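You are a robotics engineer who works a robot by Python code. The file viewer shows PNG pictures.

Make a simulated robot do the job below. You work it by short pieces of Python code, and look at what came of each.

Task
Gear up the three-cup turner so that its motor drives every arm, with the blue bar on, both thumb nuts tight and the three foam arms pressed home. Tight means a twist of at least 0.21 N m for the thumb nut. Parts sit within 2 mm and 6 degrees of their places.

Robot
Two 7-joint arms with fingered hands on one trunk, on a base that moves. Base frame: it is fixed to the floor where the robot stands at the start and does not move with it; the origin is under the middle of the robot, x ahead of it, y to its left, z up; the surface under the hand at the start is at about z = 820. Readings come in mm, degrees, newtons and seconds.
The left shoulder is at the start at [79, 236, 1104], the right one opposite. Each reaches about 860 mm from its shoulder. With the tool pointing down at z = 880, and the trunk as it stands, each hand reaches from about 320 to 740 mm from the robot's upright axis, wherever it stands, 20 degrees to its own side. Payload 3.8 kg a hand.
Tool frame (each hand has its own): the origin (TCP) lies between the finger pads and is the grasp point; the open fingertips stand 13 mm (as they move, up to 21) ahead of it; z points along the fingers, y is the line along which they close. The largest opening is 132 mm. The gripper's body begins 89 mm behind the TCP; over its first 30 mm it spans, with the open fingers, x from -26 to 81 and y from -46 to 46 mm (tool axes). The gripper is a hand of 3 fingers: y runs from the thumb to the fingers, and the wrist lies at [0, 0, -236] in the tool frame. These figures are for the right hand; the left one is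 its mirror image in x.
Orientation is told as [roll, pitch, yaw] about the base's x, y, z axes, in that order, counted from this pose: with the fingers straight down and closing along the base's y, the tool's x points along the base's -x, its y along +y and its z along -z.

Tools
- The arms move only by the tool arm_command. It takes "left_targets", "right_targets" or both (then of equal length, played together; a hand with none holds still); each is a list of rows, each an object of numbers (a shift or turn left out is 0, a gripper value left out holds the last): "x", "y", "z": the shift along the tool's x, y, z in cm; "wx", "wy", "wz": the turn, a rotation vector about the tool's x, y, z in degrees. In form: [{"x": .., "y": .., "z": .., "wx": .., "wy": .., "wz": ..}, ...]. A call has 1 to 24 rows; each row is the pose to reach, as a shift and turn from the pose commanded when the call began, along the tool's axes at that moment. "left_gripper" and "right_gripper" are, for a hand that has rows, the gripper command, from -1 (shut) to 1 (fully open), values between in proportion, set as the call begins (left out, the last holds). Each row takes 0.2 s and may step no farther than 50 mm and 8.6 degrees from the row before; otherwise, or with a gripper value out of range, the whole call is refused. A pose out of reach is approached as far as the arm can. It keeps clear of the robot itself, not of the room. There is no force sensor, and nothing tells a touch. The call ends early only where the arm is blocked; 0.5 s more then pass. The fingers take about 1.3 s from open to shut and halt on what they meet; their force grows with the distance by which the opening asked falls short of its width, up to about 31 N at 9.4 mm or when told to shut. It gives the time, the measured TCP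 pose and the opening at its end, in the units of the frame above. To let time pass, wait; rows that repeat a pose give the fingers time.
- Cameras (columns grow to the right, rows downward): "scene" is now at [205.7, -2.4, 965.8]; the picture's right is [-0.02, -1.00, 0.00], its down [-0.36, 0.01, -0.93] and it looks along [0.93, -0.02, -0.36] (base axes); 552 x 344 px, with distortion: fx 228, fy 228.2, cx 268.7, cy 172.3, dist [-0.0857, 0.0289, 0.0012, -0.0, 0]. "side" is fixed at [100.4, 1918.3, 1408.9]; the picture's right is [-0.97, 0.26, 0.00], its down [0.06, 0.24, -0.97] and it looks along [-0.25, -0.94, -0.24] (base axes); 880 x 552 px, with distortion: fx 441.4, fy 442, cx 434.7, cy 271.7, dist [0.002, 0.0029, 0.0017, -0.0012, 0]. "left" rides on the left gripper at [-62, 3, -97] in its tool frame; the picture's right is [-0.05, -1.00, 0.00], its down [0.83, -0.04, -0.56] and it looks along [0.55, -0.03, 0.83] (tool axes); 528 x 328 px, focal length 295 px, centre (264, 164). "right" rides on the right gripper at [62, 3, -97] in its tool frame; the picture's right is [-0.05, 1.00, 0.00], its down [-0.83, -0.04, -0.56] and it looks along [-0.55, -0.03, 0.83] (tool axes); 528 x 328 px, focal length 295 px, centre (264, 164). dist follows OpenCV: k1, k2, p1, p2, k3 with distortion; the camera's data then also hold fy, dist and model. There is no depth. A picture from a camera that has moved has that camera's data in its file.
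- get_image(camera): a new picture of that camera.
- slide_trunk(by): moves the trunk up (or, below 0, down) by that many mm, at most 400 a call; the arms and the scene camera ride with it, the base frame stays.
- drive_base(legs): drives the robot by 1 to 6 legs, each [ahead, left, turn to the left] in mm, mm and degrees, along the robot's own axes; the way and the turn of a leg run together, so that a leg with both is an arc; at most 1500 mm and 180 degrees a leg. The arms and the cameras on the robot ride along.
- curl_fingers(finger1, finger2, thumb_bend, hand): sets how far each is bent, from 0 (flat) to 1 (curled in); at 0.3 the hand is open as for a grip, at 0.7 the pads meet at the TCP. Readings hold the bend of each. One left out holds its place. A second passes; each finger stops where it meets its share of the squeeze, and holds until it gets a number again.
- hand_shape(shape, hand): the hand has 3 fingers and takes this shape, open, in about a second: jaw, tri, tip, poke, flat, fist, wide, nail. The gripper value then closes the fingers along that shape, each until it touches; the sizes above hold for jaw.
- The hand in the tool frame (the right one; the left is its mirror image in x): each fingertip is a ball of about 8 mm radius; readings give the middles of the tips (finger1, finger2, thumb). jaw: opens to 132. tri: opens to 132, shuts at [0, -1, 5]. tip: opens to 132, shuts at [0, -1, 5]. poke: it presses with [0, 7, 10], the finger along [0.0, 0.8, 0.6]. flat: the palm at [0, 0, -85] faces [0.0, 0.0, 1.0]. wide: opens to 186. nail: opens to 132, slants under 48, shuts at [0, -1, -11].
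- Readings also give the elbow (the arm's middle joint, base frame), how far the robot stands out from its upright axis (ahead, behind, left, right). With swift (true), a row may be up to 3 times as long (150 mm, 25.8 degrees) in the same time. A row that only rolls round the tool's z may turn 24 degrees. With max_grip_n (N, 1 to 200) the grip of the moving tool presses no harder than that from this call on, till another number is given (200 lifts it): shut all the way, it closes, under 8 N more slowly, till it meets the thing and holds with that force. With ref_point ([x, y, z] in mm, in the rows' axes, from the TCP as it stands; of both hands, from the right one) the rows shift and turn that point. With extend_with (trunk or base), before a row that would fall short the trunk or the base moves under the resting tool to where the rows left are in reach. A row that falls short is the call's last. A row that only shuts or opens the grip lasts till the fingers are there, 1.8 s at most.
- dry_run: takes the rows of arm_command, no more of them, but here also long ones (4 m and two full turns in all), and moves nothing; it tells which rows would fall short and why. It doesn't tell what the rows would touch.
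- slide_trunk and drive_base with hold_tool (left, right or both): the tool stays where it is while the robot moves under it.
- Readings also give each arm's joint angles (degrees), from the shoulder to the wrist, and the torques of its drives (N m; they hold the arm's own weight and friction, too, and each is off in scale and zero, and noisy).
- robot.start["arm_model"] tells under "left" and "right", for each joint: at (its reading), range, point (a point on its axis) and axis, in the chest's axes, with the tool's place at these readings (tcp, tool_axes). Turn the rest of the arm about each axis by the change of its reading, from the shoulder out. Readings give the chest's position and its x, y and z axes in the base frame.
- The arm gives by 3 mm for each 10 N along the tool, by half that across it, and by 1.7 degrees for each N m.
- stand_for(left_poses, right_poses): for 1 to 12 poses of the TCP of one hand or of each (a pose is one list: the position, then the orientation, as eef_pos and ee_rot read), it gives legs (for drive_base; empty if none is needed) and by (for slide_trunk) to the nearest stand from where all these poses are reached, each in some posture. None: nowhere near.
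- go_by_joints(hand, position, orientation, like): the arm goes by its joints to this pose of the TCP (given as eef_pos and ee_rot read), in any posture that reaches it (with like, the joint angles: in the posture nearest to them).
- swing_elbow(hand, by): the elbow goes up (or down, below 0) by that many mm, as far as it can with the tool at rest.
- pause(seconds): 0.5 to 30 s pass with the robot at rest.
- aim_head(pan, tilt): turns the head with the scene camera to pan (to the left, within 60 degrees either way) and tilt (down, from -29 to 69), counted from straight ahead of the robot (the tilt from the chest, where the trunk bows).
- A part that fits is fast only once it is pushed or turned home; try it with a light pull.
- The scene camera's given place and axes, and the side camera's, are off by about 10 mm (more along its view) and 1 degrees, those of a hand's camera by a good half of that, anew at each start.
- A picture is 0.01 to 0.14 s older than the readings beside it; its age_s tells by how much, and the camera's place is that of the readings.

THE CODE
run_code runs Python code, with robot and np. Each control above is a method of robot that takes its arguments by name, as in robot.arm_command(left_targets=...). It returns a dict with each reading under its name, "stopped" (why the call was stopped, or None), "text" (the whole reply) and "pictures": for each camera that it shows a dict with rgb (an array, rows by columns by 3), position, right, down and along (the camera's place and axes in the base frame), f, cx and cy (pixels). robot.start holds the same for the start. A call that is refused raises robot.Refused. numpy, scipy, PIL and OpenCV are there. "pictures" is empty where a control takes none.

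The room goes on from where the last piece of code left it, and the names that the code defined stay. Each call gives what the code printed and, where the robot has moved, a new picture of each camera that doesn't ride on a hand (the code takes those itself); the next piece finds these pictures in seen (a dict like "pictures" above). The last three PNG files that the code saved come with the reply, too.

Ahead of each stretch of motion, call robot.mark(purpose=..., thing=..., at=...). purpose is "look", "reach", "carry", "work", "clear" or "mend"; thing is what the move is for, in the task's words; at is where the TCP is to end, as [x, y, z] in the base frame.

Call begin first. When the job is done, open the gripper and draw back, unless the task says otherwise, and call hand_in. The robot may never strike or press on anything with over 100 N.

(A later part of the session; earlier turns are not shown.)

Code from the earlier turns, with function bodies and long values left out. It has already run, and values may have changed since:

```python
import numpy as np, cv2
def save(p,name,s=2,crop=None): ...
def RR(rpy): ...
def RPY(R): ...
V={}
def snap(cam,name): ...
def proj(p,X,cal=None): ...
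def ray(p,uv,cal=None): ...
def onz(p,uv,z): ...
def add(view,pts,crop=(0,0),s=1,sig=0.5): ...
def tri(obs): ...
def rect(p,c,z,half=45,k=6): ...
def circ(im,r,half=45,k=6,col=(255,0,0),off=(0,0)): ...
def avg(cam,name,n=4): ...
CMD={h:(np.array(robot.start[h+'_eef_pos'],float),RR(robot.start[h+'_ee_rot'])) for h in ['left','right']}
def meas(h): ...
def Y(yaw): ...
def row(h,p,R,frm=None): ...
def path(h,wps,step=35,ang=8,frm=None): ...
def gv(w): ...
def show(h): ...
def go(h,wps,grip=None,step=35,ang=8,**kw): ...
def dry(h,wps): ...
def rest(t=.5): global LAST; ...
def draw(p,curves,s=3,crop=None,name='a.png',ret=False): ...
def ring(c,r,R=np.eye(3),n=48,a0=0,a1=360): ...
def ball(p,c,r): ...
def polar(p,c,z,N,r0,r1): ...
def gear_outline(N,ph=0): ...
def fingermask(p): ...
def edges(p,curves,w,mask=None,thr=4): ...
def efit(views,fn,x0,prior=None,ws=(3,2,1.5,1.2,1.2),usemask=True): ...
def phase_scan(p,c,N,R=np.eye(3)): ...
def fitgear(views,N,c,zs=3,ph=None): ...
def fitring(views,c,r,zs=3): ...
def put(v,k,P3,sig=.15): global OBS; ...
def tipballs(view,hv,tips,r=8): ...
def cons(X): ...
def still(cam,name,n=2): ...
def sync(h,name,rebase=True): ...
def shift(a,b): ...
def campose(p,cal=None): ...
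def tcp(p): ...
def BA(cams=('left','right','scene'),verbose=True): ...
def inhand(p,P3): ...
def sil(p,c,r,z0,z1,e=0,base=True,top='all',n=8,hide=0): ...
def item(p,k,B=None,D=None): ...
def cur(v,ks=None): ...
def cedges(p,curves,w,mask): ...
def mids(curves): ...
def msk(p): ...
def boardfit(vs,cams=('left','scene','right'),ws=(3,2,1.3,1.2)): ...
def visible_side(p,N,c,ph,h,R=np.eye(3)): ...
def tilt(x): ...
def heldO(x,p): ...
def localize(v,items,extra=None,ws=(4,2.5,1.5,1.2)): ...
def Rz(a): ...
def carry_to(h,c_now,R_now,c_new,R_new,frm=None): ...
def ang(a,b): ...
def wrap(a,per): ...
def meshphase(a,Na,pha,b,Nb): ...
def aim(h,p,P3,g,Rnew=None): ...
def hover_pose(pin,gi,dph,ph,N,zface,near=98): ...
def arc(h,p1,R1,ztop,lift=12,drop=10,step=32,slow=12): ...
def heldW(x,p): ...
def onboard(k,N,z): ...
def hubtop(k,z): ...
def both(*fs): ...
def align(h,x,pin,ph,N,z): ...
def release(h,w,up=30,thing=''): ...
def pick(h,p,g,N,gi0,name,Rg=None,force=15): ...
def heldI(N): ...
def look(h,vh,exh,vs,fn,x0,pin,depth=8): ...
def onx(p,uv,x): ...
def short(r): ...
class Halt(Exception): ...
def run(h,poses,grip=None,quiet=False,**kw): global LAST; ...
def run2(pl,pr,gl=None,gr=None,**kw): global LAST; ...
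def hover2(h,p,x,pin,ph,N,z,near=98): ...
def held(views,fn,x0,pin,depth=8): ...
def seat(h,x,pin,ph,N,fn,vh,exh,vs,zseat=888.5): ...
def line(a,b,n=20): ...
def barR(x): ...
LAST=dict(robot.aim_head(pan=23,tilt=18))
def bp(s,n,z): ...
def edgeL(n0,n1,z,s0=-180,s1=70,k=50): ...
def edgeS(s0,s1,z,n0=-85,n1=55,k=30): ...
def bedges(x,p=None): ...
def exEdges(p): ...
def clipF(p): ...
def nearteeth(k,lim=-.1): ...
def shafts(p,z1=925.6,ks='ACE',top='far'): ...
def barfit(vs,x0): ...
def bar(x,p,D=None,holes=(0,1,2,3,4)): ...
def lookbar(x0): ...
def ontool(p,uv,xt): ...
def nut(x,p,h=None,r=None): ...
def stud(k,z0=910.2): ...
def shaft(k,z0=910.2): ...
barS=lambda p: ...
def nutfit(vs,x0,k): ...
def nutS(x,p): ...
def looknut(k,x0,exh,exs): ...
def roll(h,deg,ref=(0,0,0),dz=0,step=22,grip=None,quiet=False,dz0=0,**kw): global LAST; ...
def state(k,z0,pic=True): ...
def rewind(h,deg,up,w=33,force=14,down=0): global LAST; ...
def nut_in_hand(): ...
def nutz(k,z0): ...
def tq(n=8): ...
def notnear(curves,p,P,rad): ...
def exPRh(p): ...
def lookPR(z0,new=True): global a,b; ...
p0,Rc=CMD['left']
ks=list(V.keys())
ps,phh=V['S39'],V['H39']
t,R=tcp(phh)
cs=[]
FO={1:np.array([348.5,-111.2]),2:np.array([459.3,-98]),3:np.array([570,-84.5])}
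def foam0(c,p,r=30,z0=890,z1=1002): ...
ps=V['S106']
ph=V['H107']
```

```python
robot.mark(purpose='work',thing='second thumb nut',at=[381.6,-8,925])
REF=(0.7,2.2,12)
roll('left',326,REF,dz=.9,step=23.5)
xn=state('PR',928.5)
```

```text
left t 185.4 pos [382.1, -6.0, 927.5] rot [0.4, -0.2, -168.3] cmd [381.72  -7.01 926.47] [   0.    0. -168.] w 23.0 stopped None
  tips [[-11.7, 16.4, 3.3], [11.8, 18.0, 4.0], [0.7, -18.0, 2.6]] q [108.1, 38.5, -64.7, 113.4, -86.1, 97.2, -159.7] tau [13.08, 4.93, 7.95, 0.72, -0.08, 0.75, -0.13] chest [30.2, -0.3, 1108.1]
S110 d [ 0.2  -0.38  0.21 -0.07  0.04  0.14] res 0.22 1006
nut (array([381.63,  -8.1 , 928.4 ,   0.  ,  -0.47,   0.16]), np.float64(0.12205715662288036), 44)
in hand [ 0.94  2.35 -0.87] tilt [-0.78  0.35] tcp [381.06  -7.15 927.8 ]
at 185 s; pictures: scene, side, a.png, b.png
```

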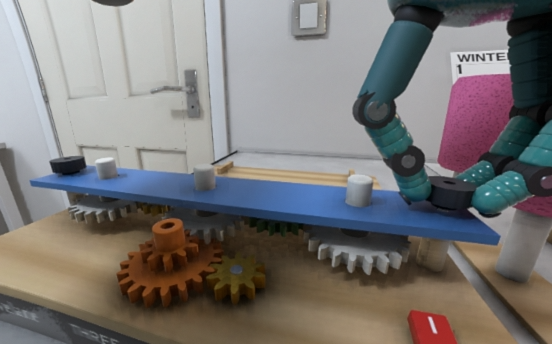

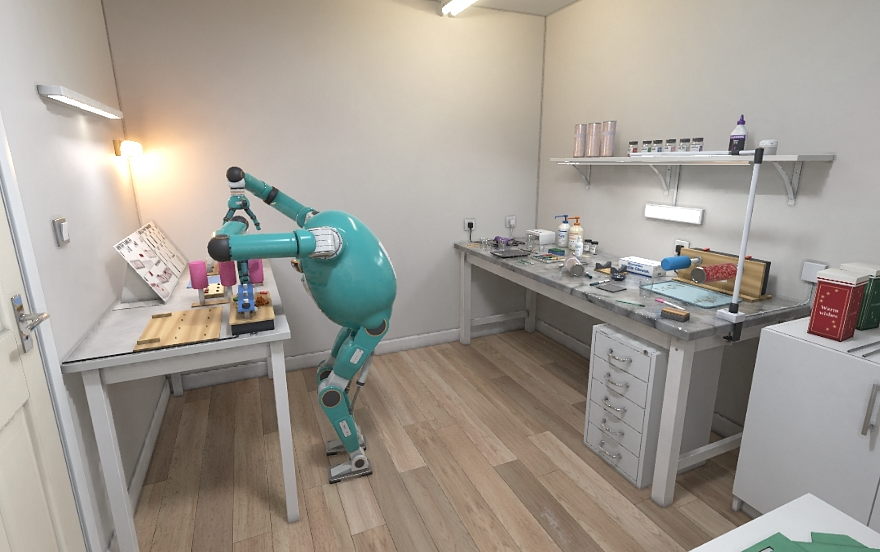

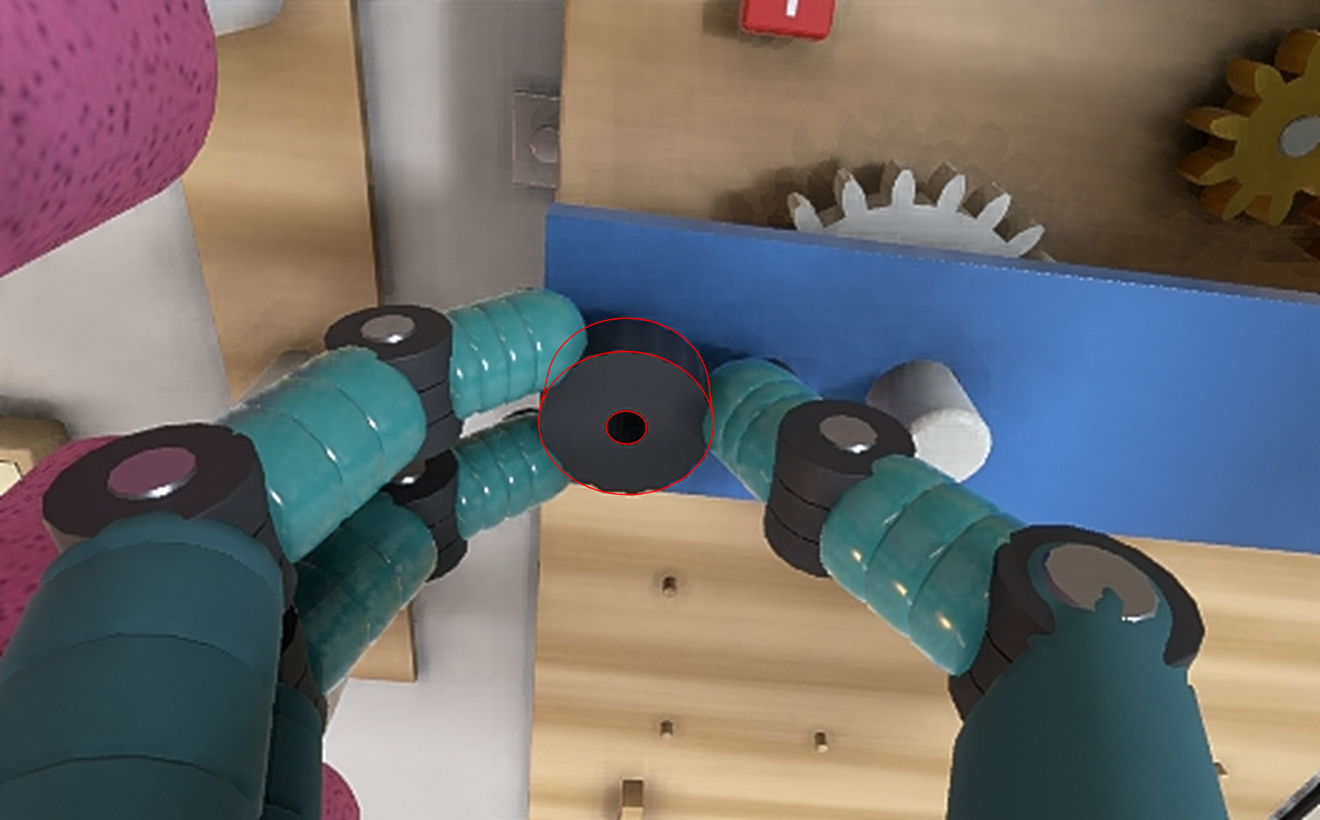

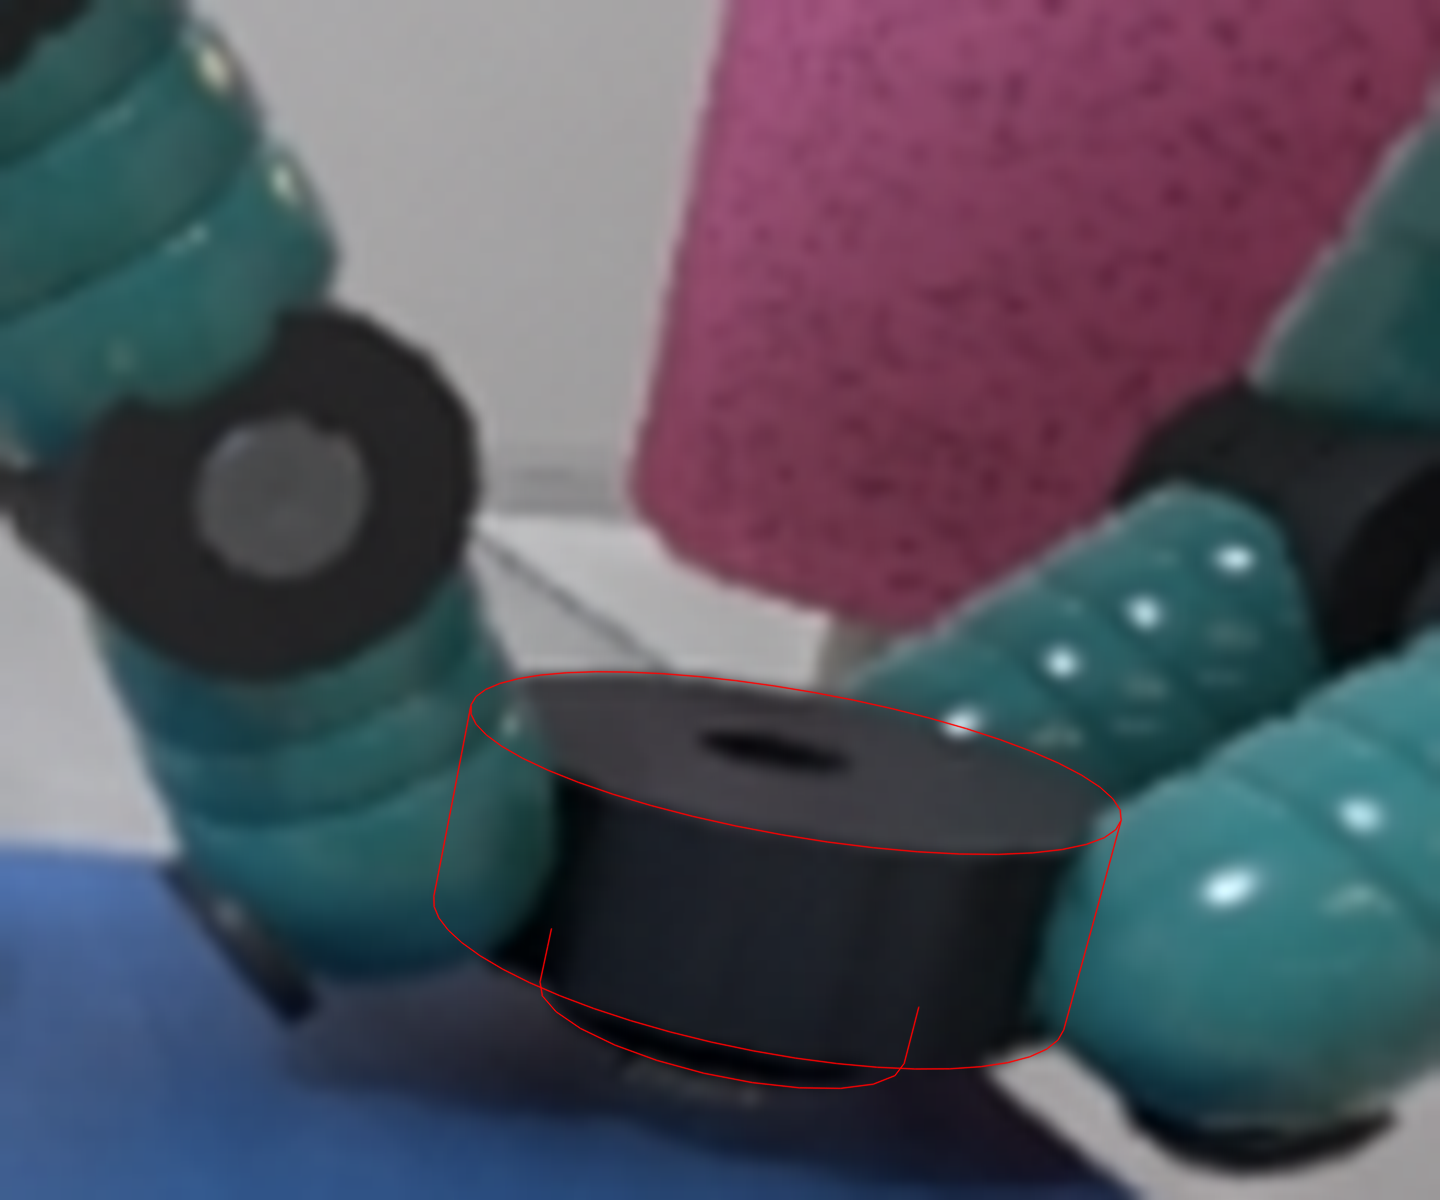

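```python
rewind('left',324,1.4)
g,p,x=nut_in_hand()
assert abs(g[0]-.5)<1.6 and abs(g[1]-2.2)<1.6, g
run('left',[CMD['left']],grip=-1,max_grip_n=14,quiet=True); print(LAST['left_width'])
roll('left',324,REF,dz=.9,step=23.5)
xn=state('PR',927.5,False)
assert tq()>-.3
rewind('left',324,0.0)
g,p,x=nut_in_hand()
assert abs(g[0]-.5)<1.6 and abs(g[1]-2.2)<1.6, g
run('left',[CMD['left']],grip=-1,max_grip_n=14,quiet=True); print(LAST['left_width'])
roll('left',324,REF,dz=.9,step=23.5)
xn=state('PR',926.6)
```

```text
left t 189.7 pos [382.9, -7.0, 930.2] rot [0.4, -0.2, 156.2] cmd [383.12  -6.72 927.87] [  0.   0. 156.] w 32.9 stopped None
  tips [[-11.4, 24.8, 6.1], [12.5, 23.2, 5.3], [0.2, -25.7, 4.4]] q [117.2, 41.7, -76.4, 113.0, -80.5, 86.3, 162.9] tau [12.95, 3.88, 8.48, 0.11, -0.01, -0.02, -0.12] chest [30.8, 0.3, 1110.7]
nut in hand [0.65 2.34 0.38] 0.33 113
19.7
left t 194.1 pos [381.2, -6.8, 927.5] rot [0.2, -0.3, -168.0] cmd [381.72  -7.01 926.97] [   0.    0. -168.] w 18.7 stopped None
  tips [[-12.4, 16.8, 4.9], [12.0, 19.0, 4.9], [0.3, -17.6, 4.3]] q [106.7, 37.9, -64.0, 113.0, -86.8, 98.1, -159.8] tau [13.6, 3.23, 7.84, 0.67, 0.06, 0.24, -0.08] chest [31.0, 0.3, 1110.2]
S111 d [ 0.15 -0.47  0.27 -0.07  0.05  0.13] res 0.22 995
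nut (array([381.61,  -8.3 , 927.53,   0.  ,  -0.42,   0.11]), np.float64(0.13650086211869233), 48)
in hand [0.96 2.57 0.34] tilt [-1.22 -0.15] tcp [382.6   -7.59 928.63]
left t 198.6 pos [383.8, -6.6, 928.6] rot [0.2, -0.3, 156.2] cmd [383.12  -6.72 926.97] [  0.   0. 156.] w 31.7 stopped None
  tips [[-11.9, 25.2, 5.6], [11.5, 24.4, 4.9], [-0.4, -25.2, 4.0]] q [118.2, 41.9, -76.1, 113.0, -79.9, 87.0, 162.8] tau [13.92, 3.02, 8.29, -0.14, -0.07, 0.17, -0.06] chest [32.9, 1.1, 1106.7]
nut in hand [0.6  3.23 0.01] 0.45 108
20.0
left t 203.1 pos [381.7, -6.3, 926.7] rot [0.1, -0.1, -168.2] cmd [381.72  -7.01 926.07] [   0.    0. -168.] w 18.6 stopped None
  tips [[-12.4, 16.9, 5.1], [11.2, 17.6, 4.5], [-0.3, -17.3, 4.0]] q [107.1, 38.1, -64.6, 113.2, -86.8, 97.5, -159.7] tau [12.66, 4.53, 8.25, 1.51, 0.12, 0.57, -0.17] chest [29.3, 1.1, 1111.7]
S112 d [ 0.18 -0.48  0.24 -0.06  0.06  0.14] res 0.22 984
nut (array([381.51,  -8.04, 926.61,   0.  ,  -0.04,   0.17]), np.float64(0.12720755597093564), 47)
in hand [0.82 2.59 0.21] tilt [-0.48 -0.11] tcp [381.24  -7.87 926.09]
at 203 s; pictures: scene, side, a.png, b.png
```

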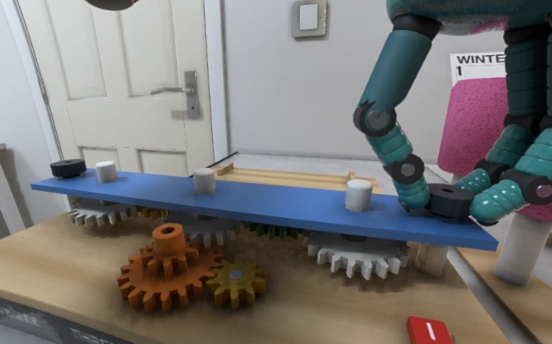

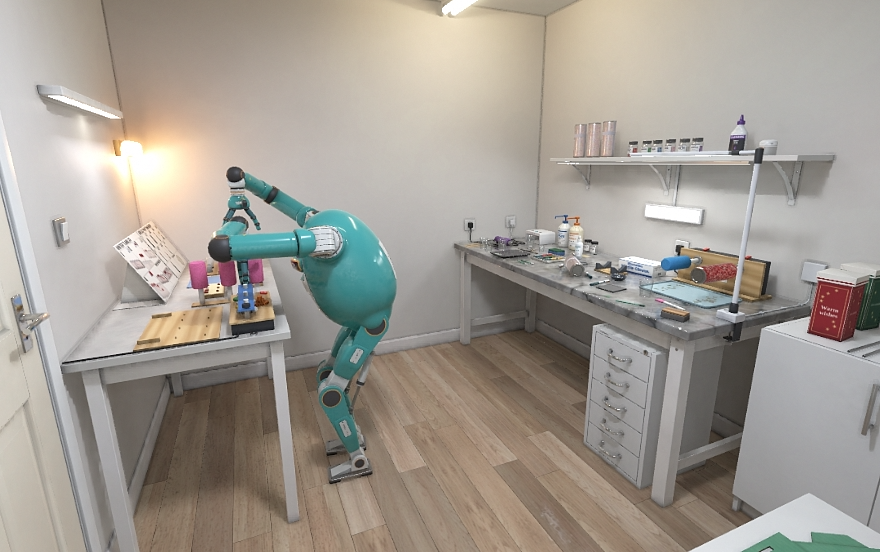

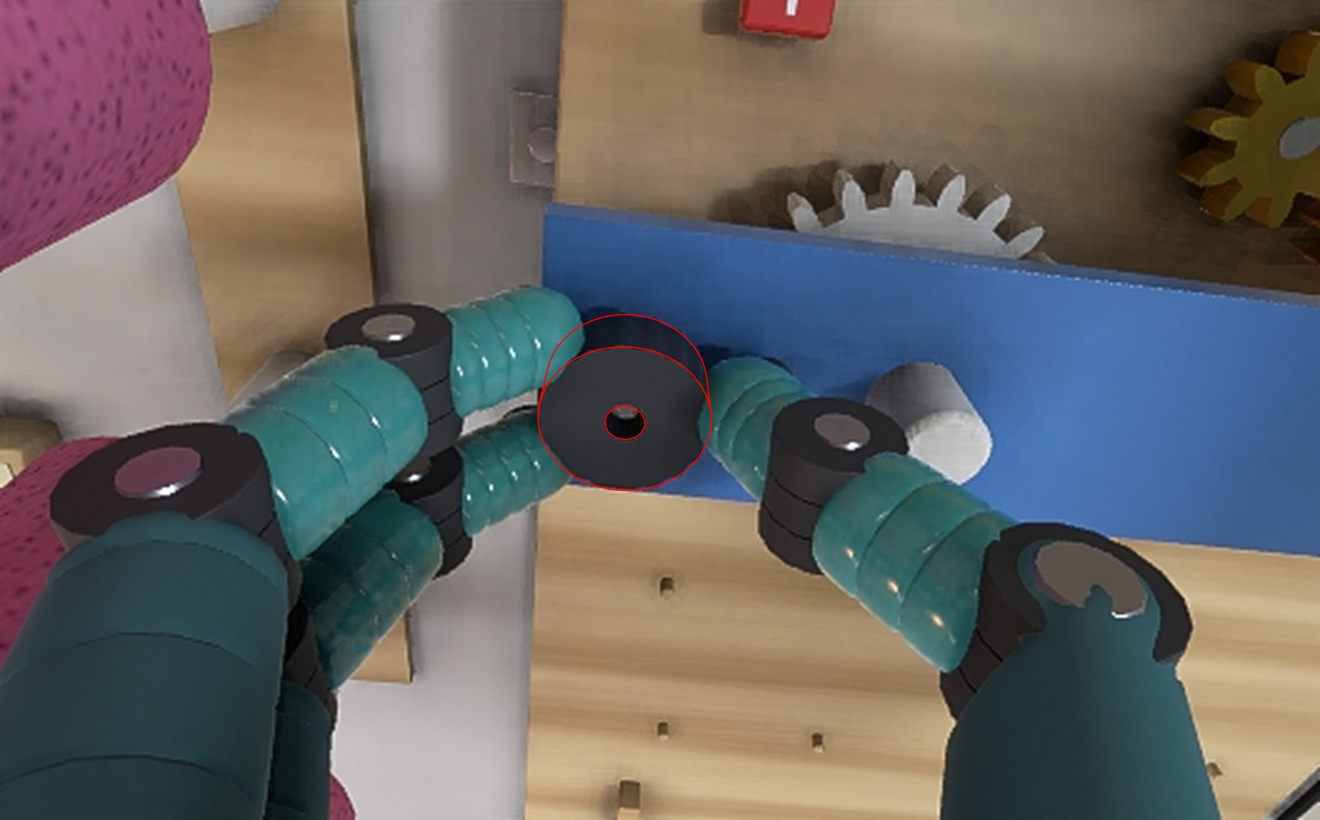

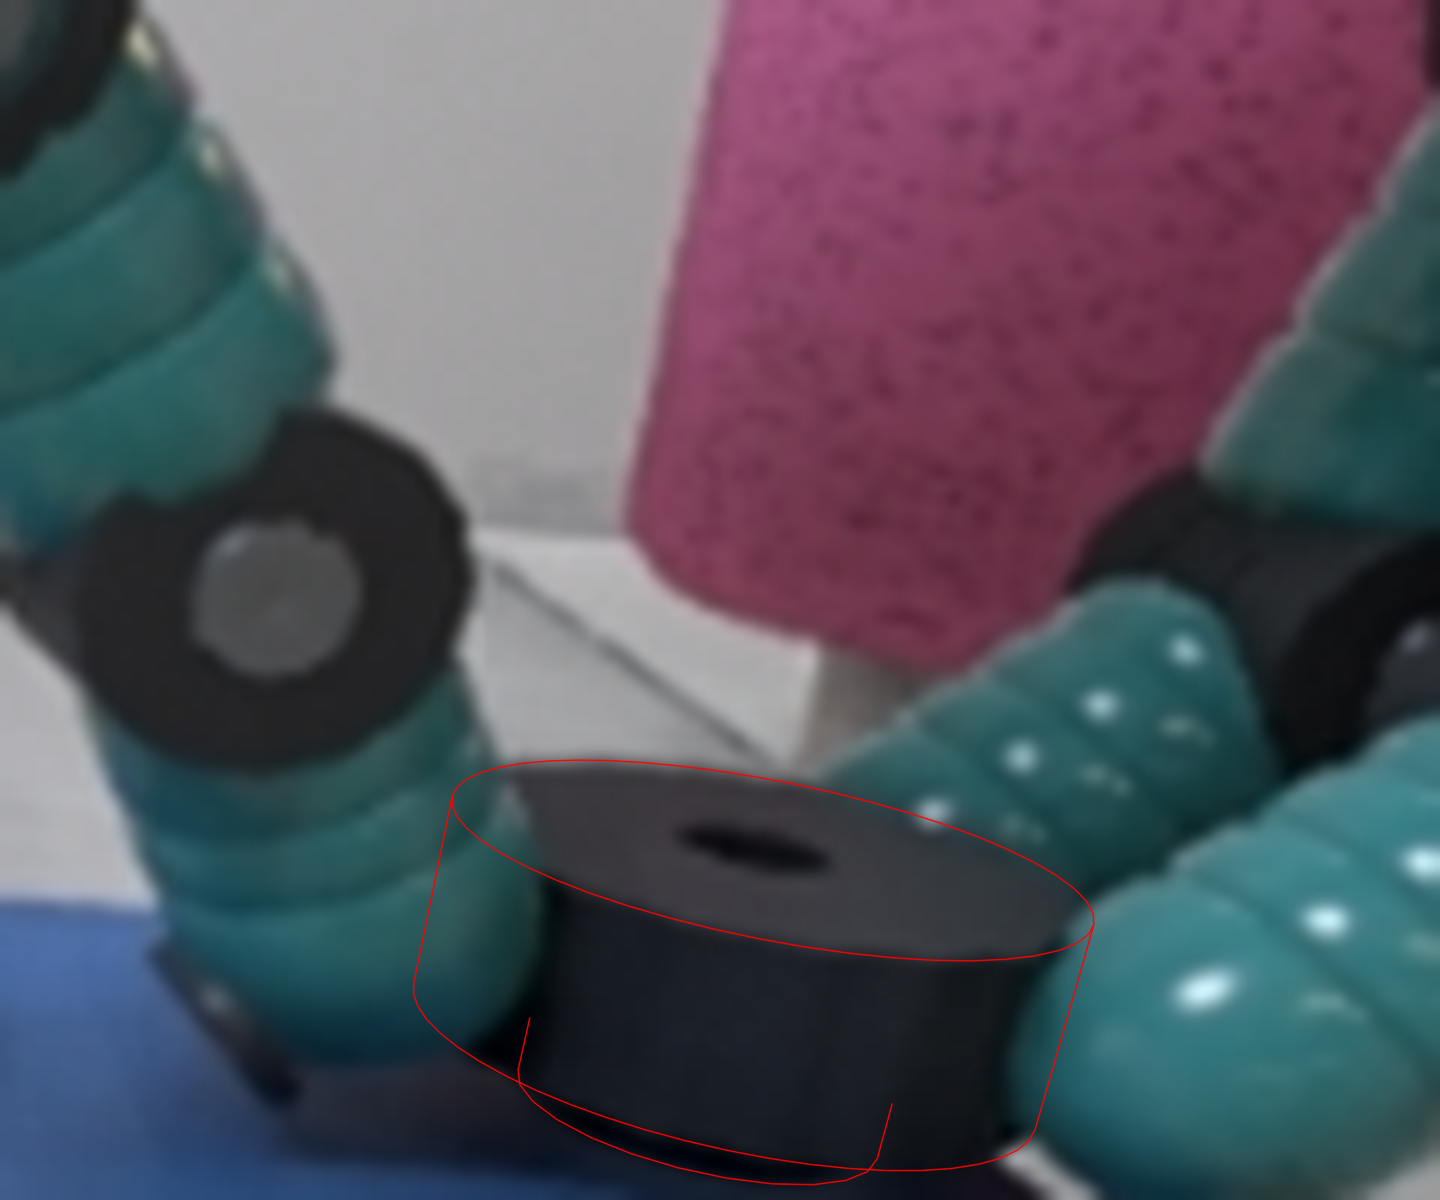

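```python
rewind('left',324,0.3)
g,p,x=nut_in_hand()
assert abs(g[0]-.5)<1.6 and abs(g[1]-2.4)<1.6, g
run('left',[CMD['left']],grip=-1,max_grip_n=14,quiet=True); print(LAST['left_width'])
roll('left',324,REF,dz=.9,step=23.5)
xn=state('PR',925.7,False)
assert tq()>-.26
rewind('left',324,0.3)
g,p,x=nut_in_hand()
assert abs(g[0]-.5)<1.6 and abs(g[1]-2.4)<1.6, g
run('left',[CMD['left']],grip=-1,max_grip_n=24,quiet=True); print(LAST['left_width'],tq())
def fdiff(): f=LAST['left_fingertips']; return f[0][1]-f[1][1]
tot=0
for d in (94,70,46,46,34,34):
    roll('left',d,REF,dz=d/360,step=23.5,quiet=True); tot+=d
    print(tot,LAST['left_eef_pos'],CMD['left'][0],LAST['left_joint torques'],LAST['left_width'],LAST['left_fingertips'])
    if tq()<-.24 or fdiff()>2.5: break
xn=state('PR',925)
```

```text
left t 207.6 pos [383.7, -6.6, 928.5] rot [0.2, 0.0, 156.3] cmd [383.12  -6.72 926.37] [  0.   0. 156.] w 32.2 stopped None
  tips [[-12.0, 24.8, 5.2], [11.8, 24.6, 6.2], [0.3, -27.1, 3.4]] q [116.7, 41.5, -75.6, 112.9, -80.9, 87.3, 163.1] tau [13.19, 3.94, 8.28, 0.03, 0.0, 0.02, -0.14] chest [30.7, 0.1, 1109.9]
nut in hand [0.18 2.95 0.5 ] 0.32 107
19.3
left t 212.2 pos [381.9, -7.2, 928.2] rot [0.4, -0.3, -168.3] cmd [381.72  -7.01 925.47] [   0.    0. -168.] w 19.0 stopped None
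  tips [[-11.8, 17.0, 4.5], [12.0, 17.4, 5.2], [-0.3, -18.0, 4.0]] q [106.7, 37.9, -64.0, 113.2, -87.0, 97.8, -159.9] tau [13.09, 4.55, 8.45, 1.4, 0.33, 0.64, -0.16] chest [31.0, -0.0, 1110.1]
S113 d [ 0.11 -0.41  0.24 -0.07  0.05  0.13] res 0.22 996
nut (array([381.58,  -7.7 , 925.68,   0.  ,   0.41,   0.25]), np.float64(0.1522069316756267), 46)
in hand [0.69 2.11 0.44] tilt [-0.16  0.4 ] tcp [380.22  -6.98 927.45]
left t 216.7 pos [382.7, -5.3, 928.1] rot [0.2, -0.1, 156.3] cmd [383.12  -6.72 925.77] [  0.   0. 156.] w 33.0 stopped None
  tips [[-12.0, 24.4, 4.9], [10.7, 24.3, 4.9], [-0.3, -25.1, 4.5]] q [116.4, 41.4, -75.3, 113.3, -81.3, 87.6, 163.5] tau [13.88, 3.11, 8.32, -0.25, -0.07, 0.14, -0.05] chest [30.9, 0.2, 1109.4]
nut in hand [1.95 2.89 0.2 ] 0.33 110
20.2 -0.05
94 [386.5, -6.8, 926.5] [385.13  -9.43 925.51] [14.78, 2.85, 9.59, 0.47, 0.13, -0.27, -0.08] 18.2 [[-11.8, 14.3, 5.5], [11.7, 18.0, 4.7], [-0.1, -16.8, 3.0]]
164 [384.5, -10.9, 926.7] [383.25 -11.29 925.32] [14.25, 2.48, 9.45, 2.06, 0.85, -0.12, -0.11] 18.5 [[-11.8, 14.3, 5.5], [11.7, 18.0, 4.7], [-0.1, -16.8, 3.0]]
210 [381.9, -11.3, 926.0] [381.49 -10.87 925.19] [13.61, 3.92, 9.31, 2.05, 0.81, 0.52, -0.23] 18.5 [[-11.8, 14.3, 5.5], [11.7, 18.0, 4.7], [-0.1, -16.8, 3.0]]
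256 [380.9, -9.2, 926.6] [380.57  -9.32 925.06] [13.0, 3.36, 8.28, 1.78, 0.46, 0.09, -0.36] 18.0 [[-11.9, 16.8, 5.8], [11.6, 17.9, 5.0], [-0.1, -16.8, 3.0]]
S114 d [ 0.15 -0.24  0.2  -0.08  0.01  0.12] res 0.22 995
nut (array([381.54,  -8.41, 924.84,   0.  ,   1.04,  -0.49]), np.float64(0.18027537101436658), 32)
in hand [-0.18  2.41  0.59] tilt [-0.81 -0.27] tcp [381.07  -8.82 925.74]
at 222 s; pictures: scene, side, a.png, b.png
```

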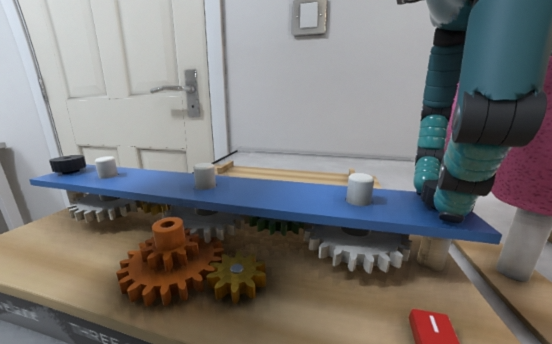

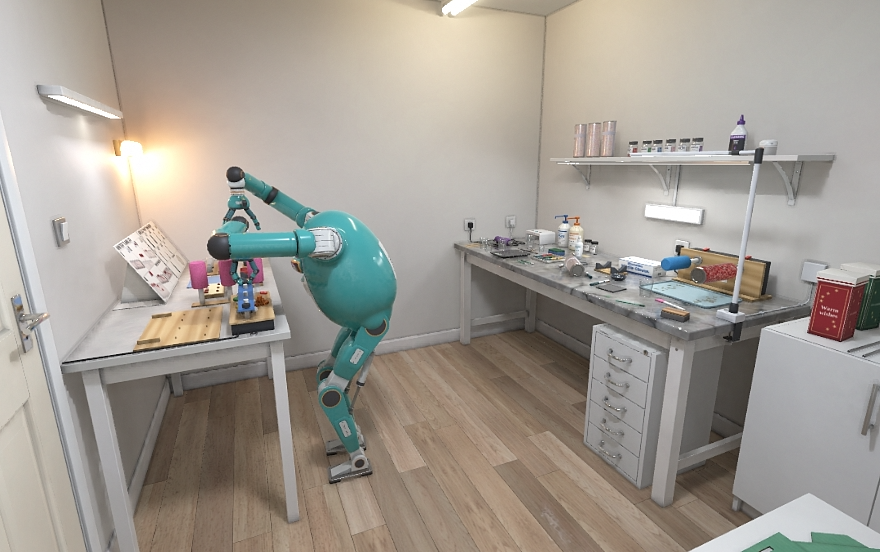

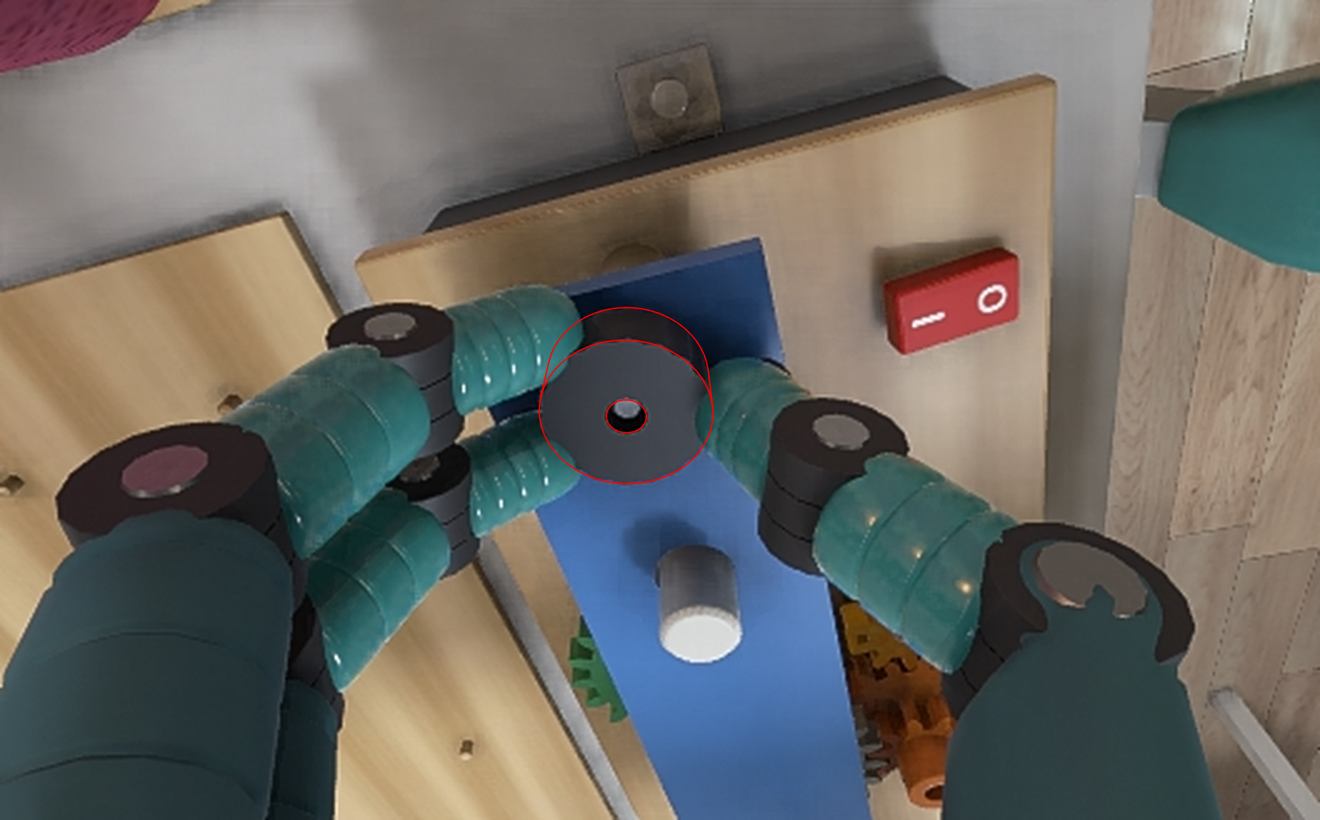

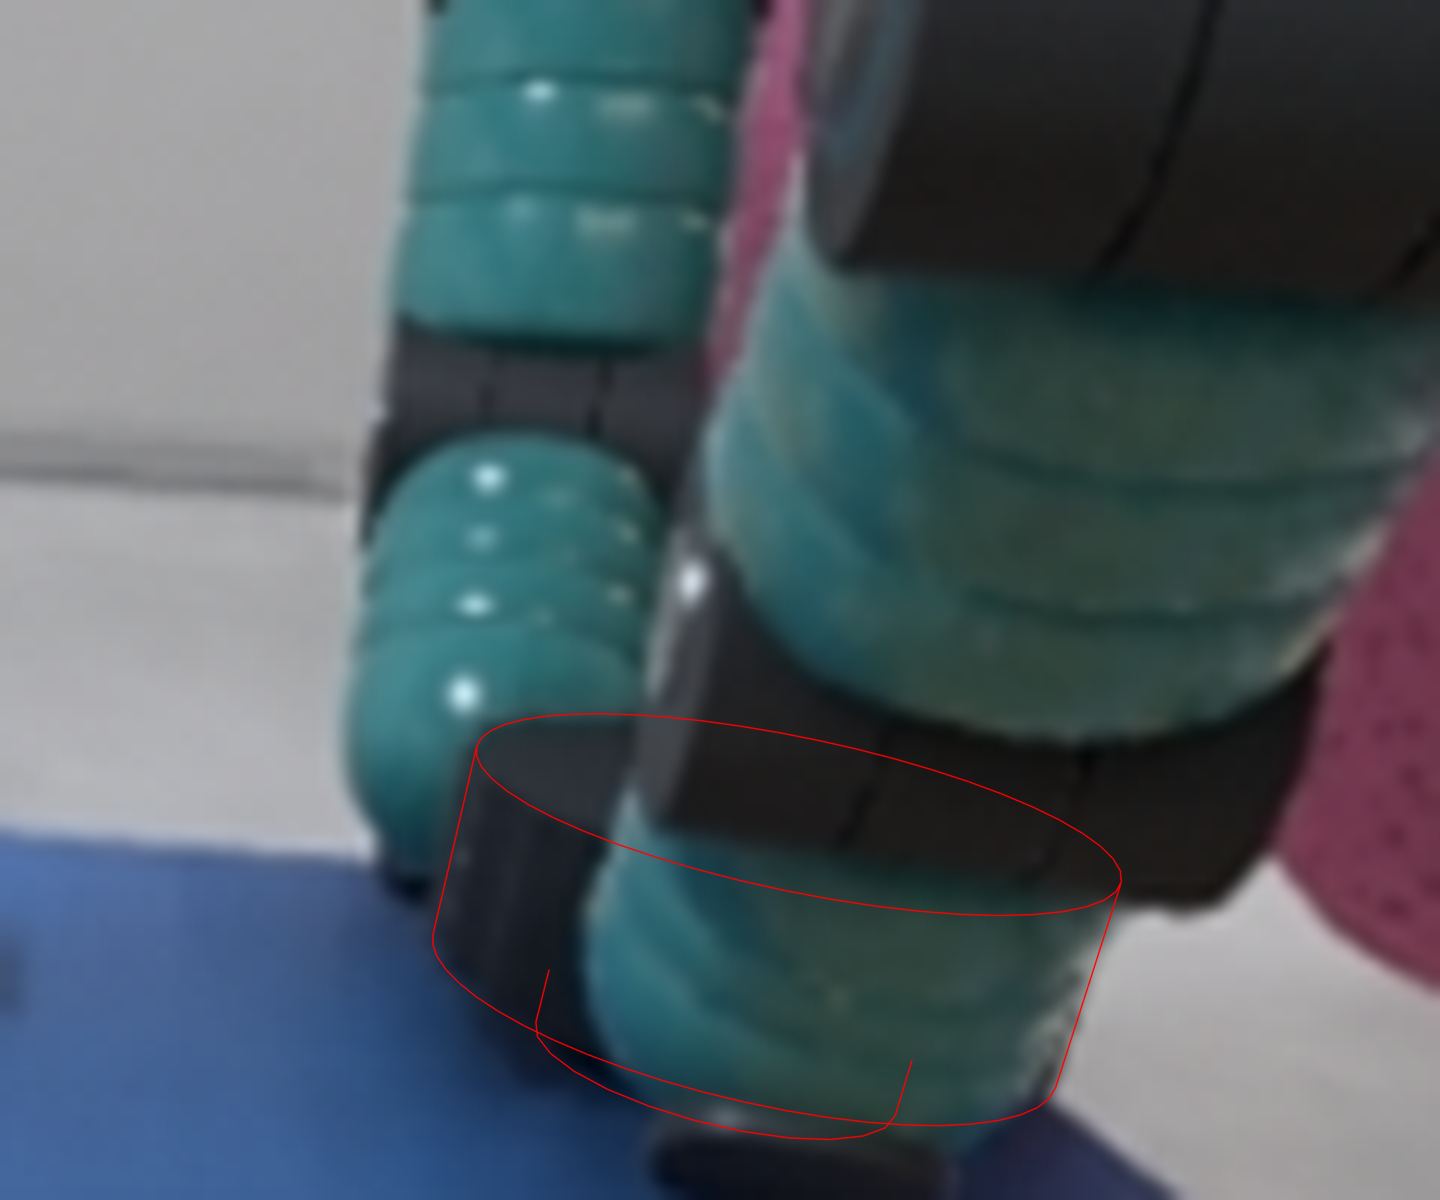

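```python
for d in (24,20,16):
    roll('left',d,REF,dz=0,step=12,quiet=True); tot+=d
    print(tot,LAST['left_eef_pos'],CMD['left'][0],LAST['left_joint torques'],LAST['left_width'],LAST['left_fingertips'],LAST['left_joint angles'][6])
    if tq()<-.45 or fdiff()>8: break
p=still('left','Nd'); t,R=tcp(p)
x,e,n=efit([p],nut,[*(t+R@np.array([-2,2.6,.8])),0,0,0],np.array([3,3,3,1,.3,.3]),ws=(7,5,4,3,2,1.5,1.2)); print(inhand(p,x[:3]),x,e,n,t)
draw(p,nut(x,p),2.5,name='a.png')
```

```text
280 [382.0, -5.8, 925.8] [380.65  -8.36 925.06] [13.8, 1.85, 9.59, 2.21, 0.51, -0.89, -0.31] 19.3 [[-11.7, 19.0, 5.8], [12.6, 14.9, 5.2], [-0.1, -16.8, 3.0]] -115.1
300 [385.7, -3.4, 925.1] [381.    -7.64 925.06] [13.09, -0.79, 8.92, 3.51, 1.8, -1.68, -0.32] 18.7 [[-11.7, 19.8, 6.4], [12.9, 10.5, 3.4], [0.6, -15.9, 3.8]] -135.7
[-5.17  2.77  0.41] [382.31  -9.58 927.25  -0.     0.05  -0.01] 0.26924547190346776 74 [384.84  -4.28 927.65]
at 224 s; pictures: scene, side, a.png
```

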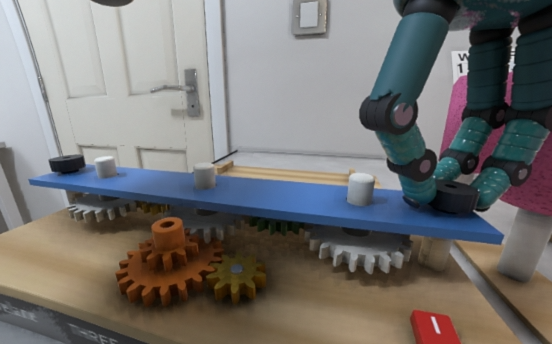

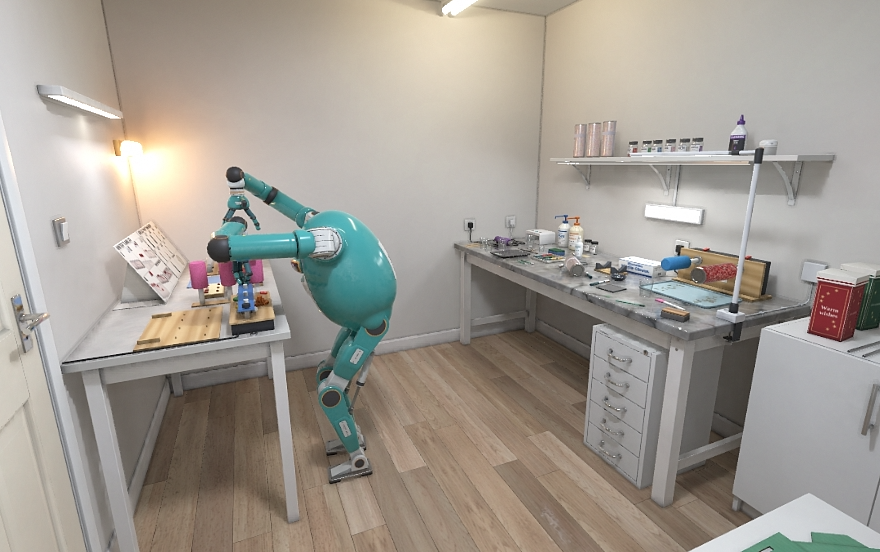

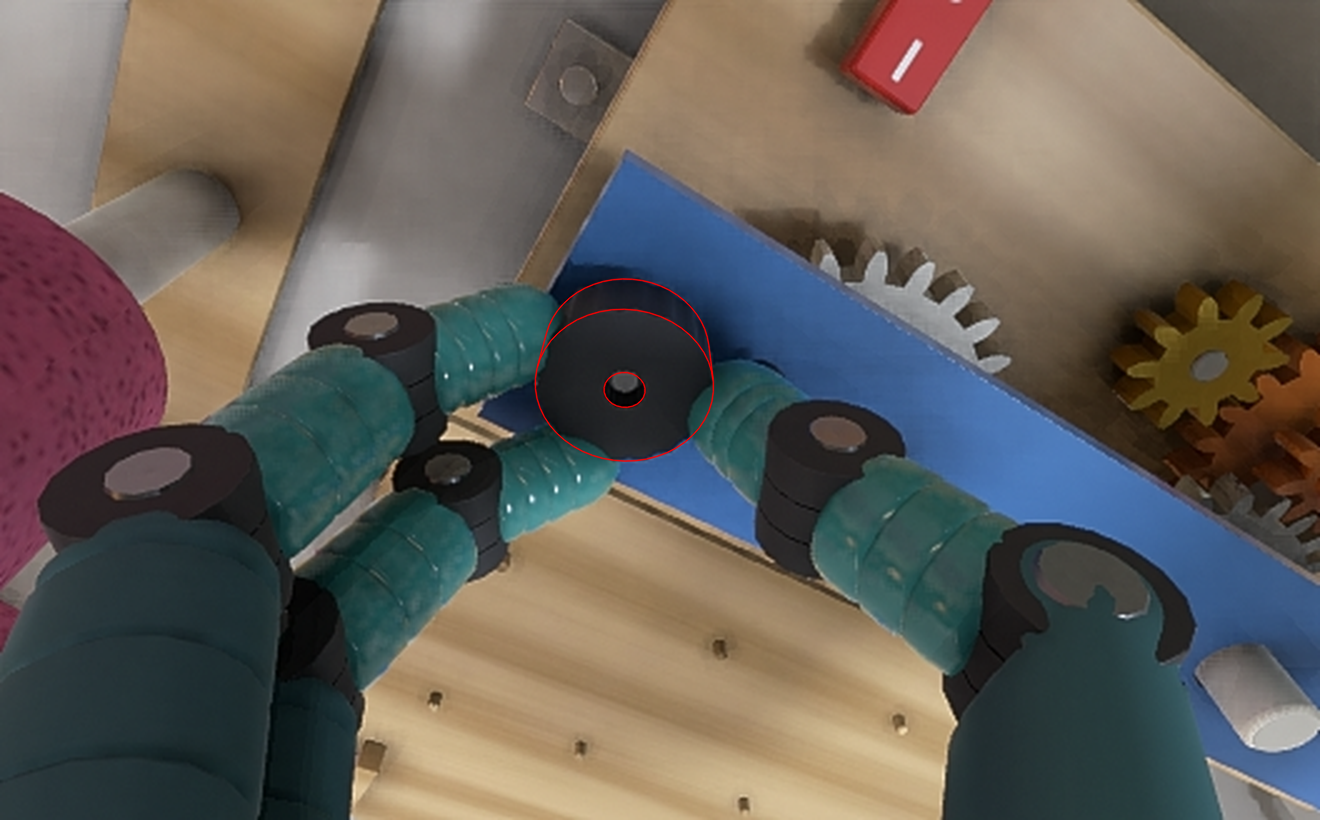

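```python
for d in (14,13):
    roll('left',d,REF,dz=0,step=8,quiet=True); tot+=d
    print(tot,LAST['left_eef_pos'],CMD['left'][0],LAST['left_joint torques'],LAST['left_width'],LAST['left_fingertips'],LAST['left_joint angles'][6])
    if tq()<-.5 or fdiff()>14: break
r=robot.pause(seconds=.5); print(r['left_joint torques'])
p=still('left','Ne'); t,R=tcp(p)
x,e,n=efit([p],nut,[*(t+R@np.array([-5.5,2.6,.8])),0,0,0],np.array([3,3,3,1,.3,.3]),ws=(7,5,4,3,2,1.5,1.2)); print(inhand(p,x[:3]),x,e,n,t)
draw(p,nut(x,p),2.5,name='a.png')
```

```text
314 [388.0, -3.1, 926.8] [381.39  -7.23 925.06] [13.05, -2.13, 9.43, 4.46, 3.0, -1.37, -0.56] 17.8 [[-12.2, 21.2, 6.6], [12.4, 8.9, 2.2], [-0.2, -15.0, 2.8]] -149.2
[13.62, -2.23, 9.06, 4.76, 2.95, -1.31, -0.49]
[-6.35  3.8   0.22] [383.86  -8.71 926.47  -0.     0.04   0.05] 0.40578901962742153 76 [388.23  -2.74 926.69]
at 225 s; pictures: scene, side, a.png
```

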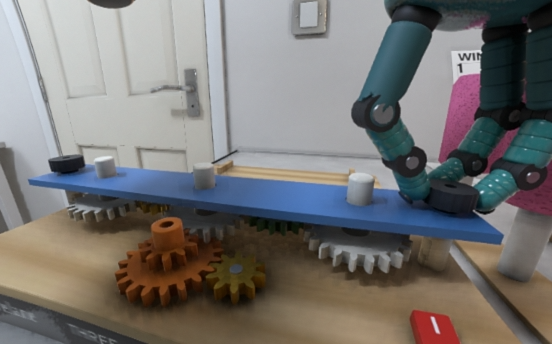

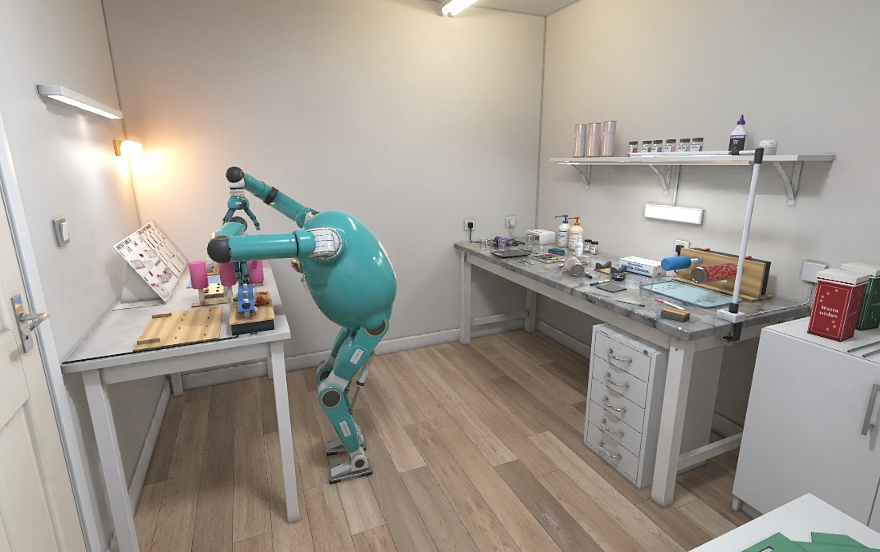

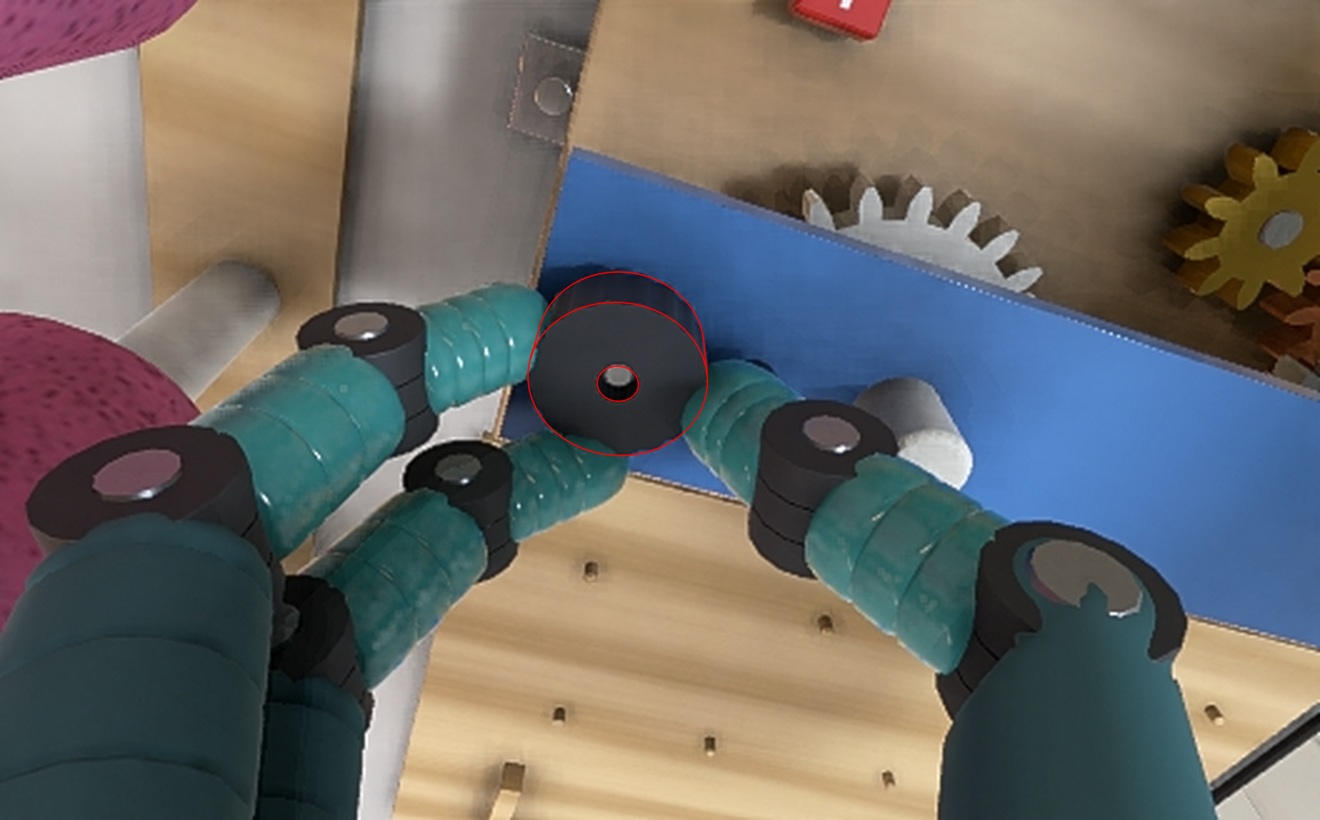

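```python
for k in V:
    p=V[k]
    P=np.array([[*FO[j],z] for j in(1,2,3) for z in(826,1010)])
    Rc_,tc=campose(p)
    try:
        uv=proj(p,P); h,w=p['rgb'].shape[:2]
        dpt=(P-tc)@(Rc_[:,2] if abs(Rc_[:,2]@np.array(p['along']))>.95 else Rc_[2])
        ins=(uv[:,0]>0)&(uv[:,0]<w)&(uv[:,1]>0)&(uv[:,1]<h)&(dpt>50)
        if ins.sum()>=4: print(k,p['cam'],ins.astype(int),tc.round(), 'd' in p)
    except Exception as e: print(k,e)
```

```text
right0 right [1 1 1 1 1 1] [ 241.  -28. 1275.] True
scene0 scene [1 0 1 1 1 1] [230. -10. 958.] True
side0 side [1 1 1 1 1 1] [ 100. 1918. 1409.] False
R24 right [1 1 1 1 1 1] [ 276.  -93. 1259.] False
at 225 s; pictures: none, as the robot has not moved
```

```python
FD=dict(r=29.5,h0=72.,h1=184.,e=5.,rt=10.5)
def foam(x,p,D_=None,parts='sbtTB'):
    "x: centre of the tube's lower end, unused, tilts. s sides, b lower edge, t upper edge, T tube sides, B tube end"
    F=D_ or FD; R=tilt(x); c=np.array(x[:3],float); d=R.T@(campose(p)[1]-c); D=np.hypot(d[0],d[1]); a0=np.arctan2(d[1],d[0]); H=d[2]
    r,h0,h1,e,rt=[F[k] for k in('r','h0','h1','e','rt')]
    P3=lambda a,rr,z:np.stack(np.broadcast_arrays(rr*np.cos(a0+a),rr*np.sin(a0+a),z),-1)@R.T+c
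    th=np.arccos(np.clip(r/D,-1,1)); out=[]
    if 's' in parts:
        for s in(-1,1): out.append(P3(s*th,r,np.linspace(h0+e+1,h1-e-1,25)))
    for nm,zc,sg in(('t',h1-e,1),('b',h0+e,-1)):
        if nm not in parts: continue
        hh=sg*(H-zc)
        a=np.linspace(th+.15,2*np.pi-th-.15,25) if hh>e else np.linspace(-th+.15,th-.15,25)
        A=D*np.cos(a)-(r-e); L=np.hypot(A,hh); ph=np.arctan2(hh,A)+(-1 if hh>e else 1)*np.arccos(np.clip(e/L,-1,1)); ph=np.clip(ph,0,np.pi/2)
        out.append(P3(a,r-e+e*np.cos(ph),zc+sg*e*np.sin(ph)))
    tt=np.arccos(np.clip(rt/D,-1,1))
    zt=h0-2-max(0,(H-h0))*(r-2)/max(D-r,1)
    if 'T' in parts and zt>4:
        for s in(-1,1): out.append(P3(s*tt,rt,np.linspace(1.5,zt,13)))
    elif 'T' in parts:
        for s in(-1,1): out.append(P3(s*tt,rt,np.linspace(1.5,1.51,13)))
    if 'B' in parts: out.append(P3(np.linspace(-tt+.1,tt-.1,13),rt,0))
    return out
XF={k:np.array([*FO[k],826,0,0,0.]) for k in FO}
for v,nm,s,cr in(('scene0','a.png',3,None),('R24','b.png',2.5,None),('S106','c.png',4,(400,40,552,300))):
    p=V[v]; draw(p,[c for k in((1,2,3) if v!='S106' else (2,3)) for c in foam(XF[k],p)],s,cr,nm)
```

```text
at 225 s; pictures: a.png, b.png, c.png
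```

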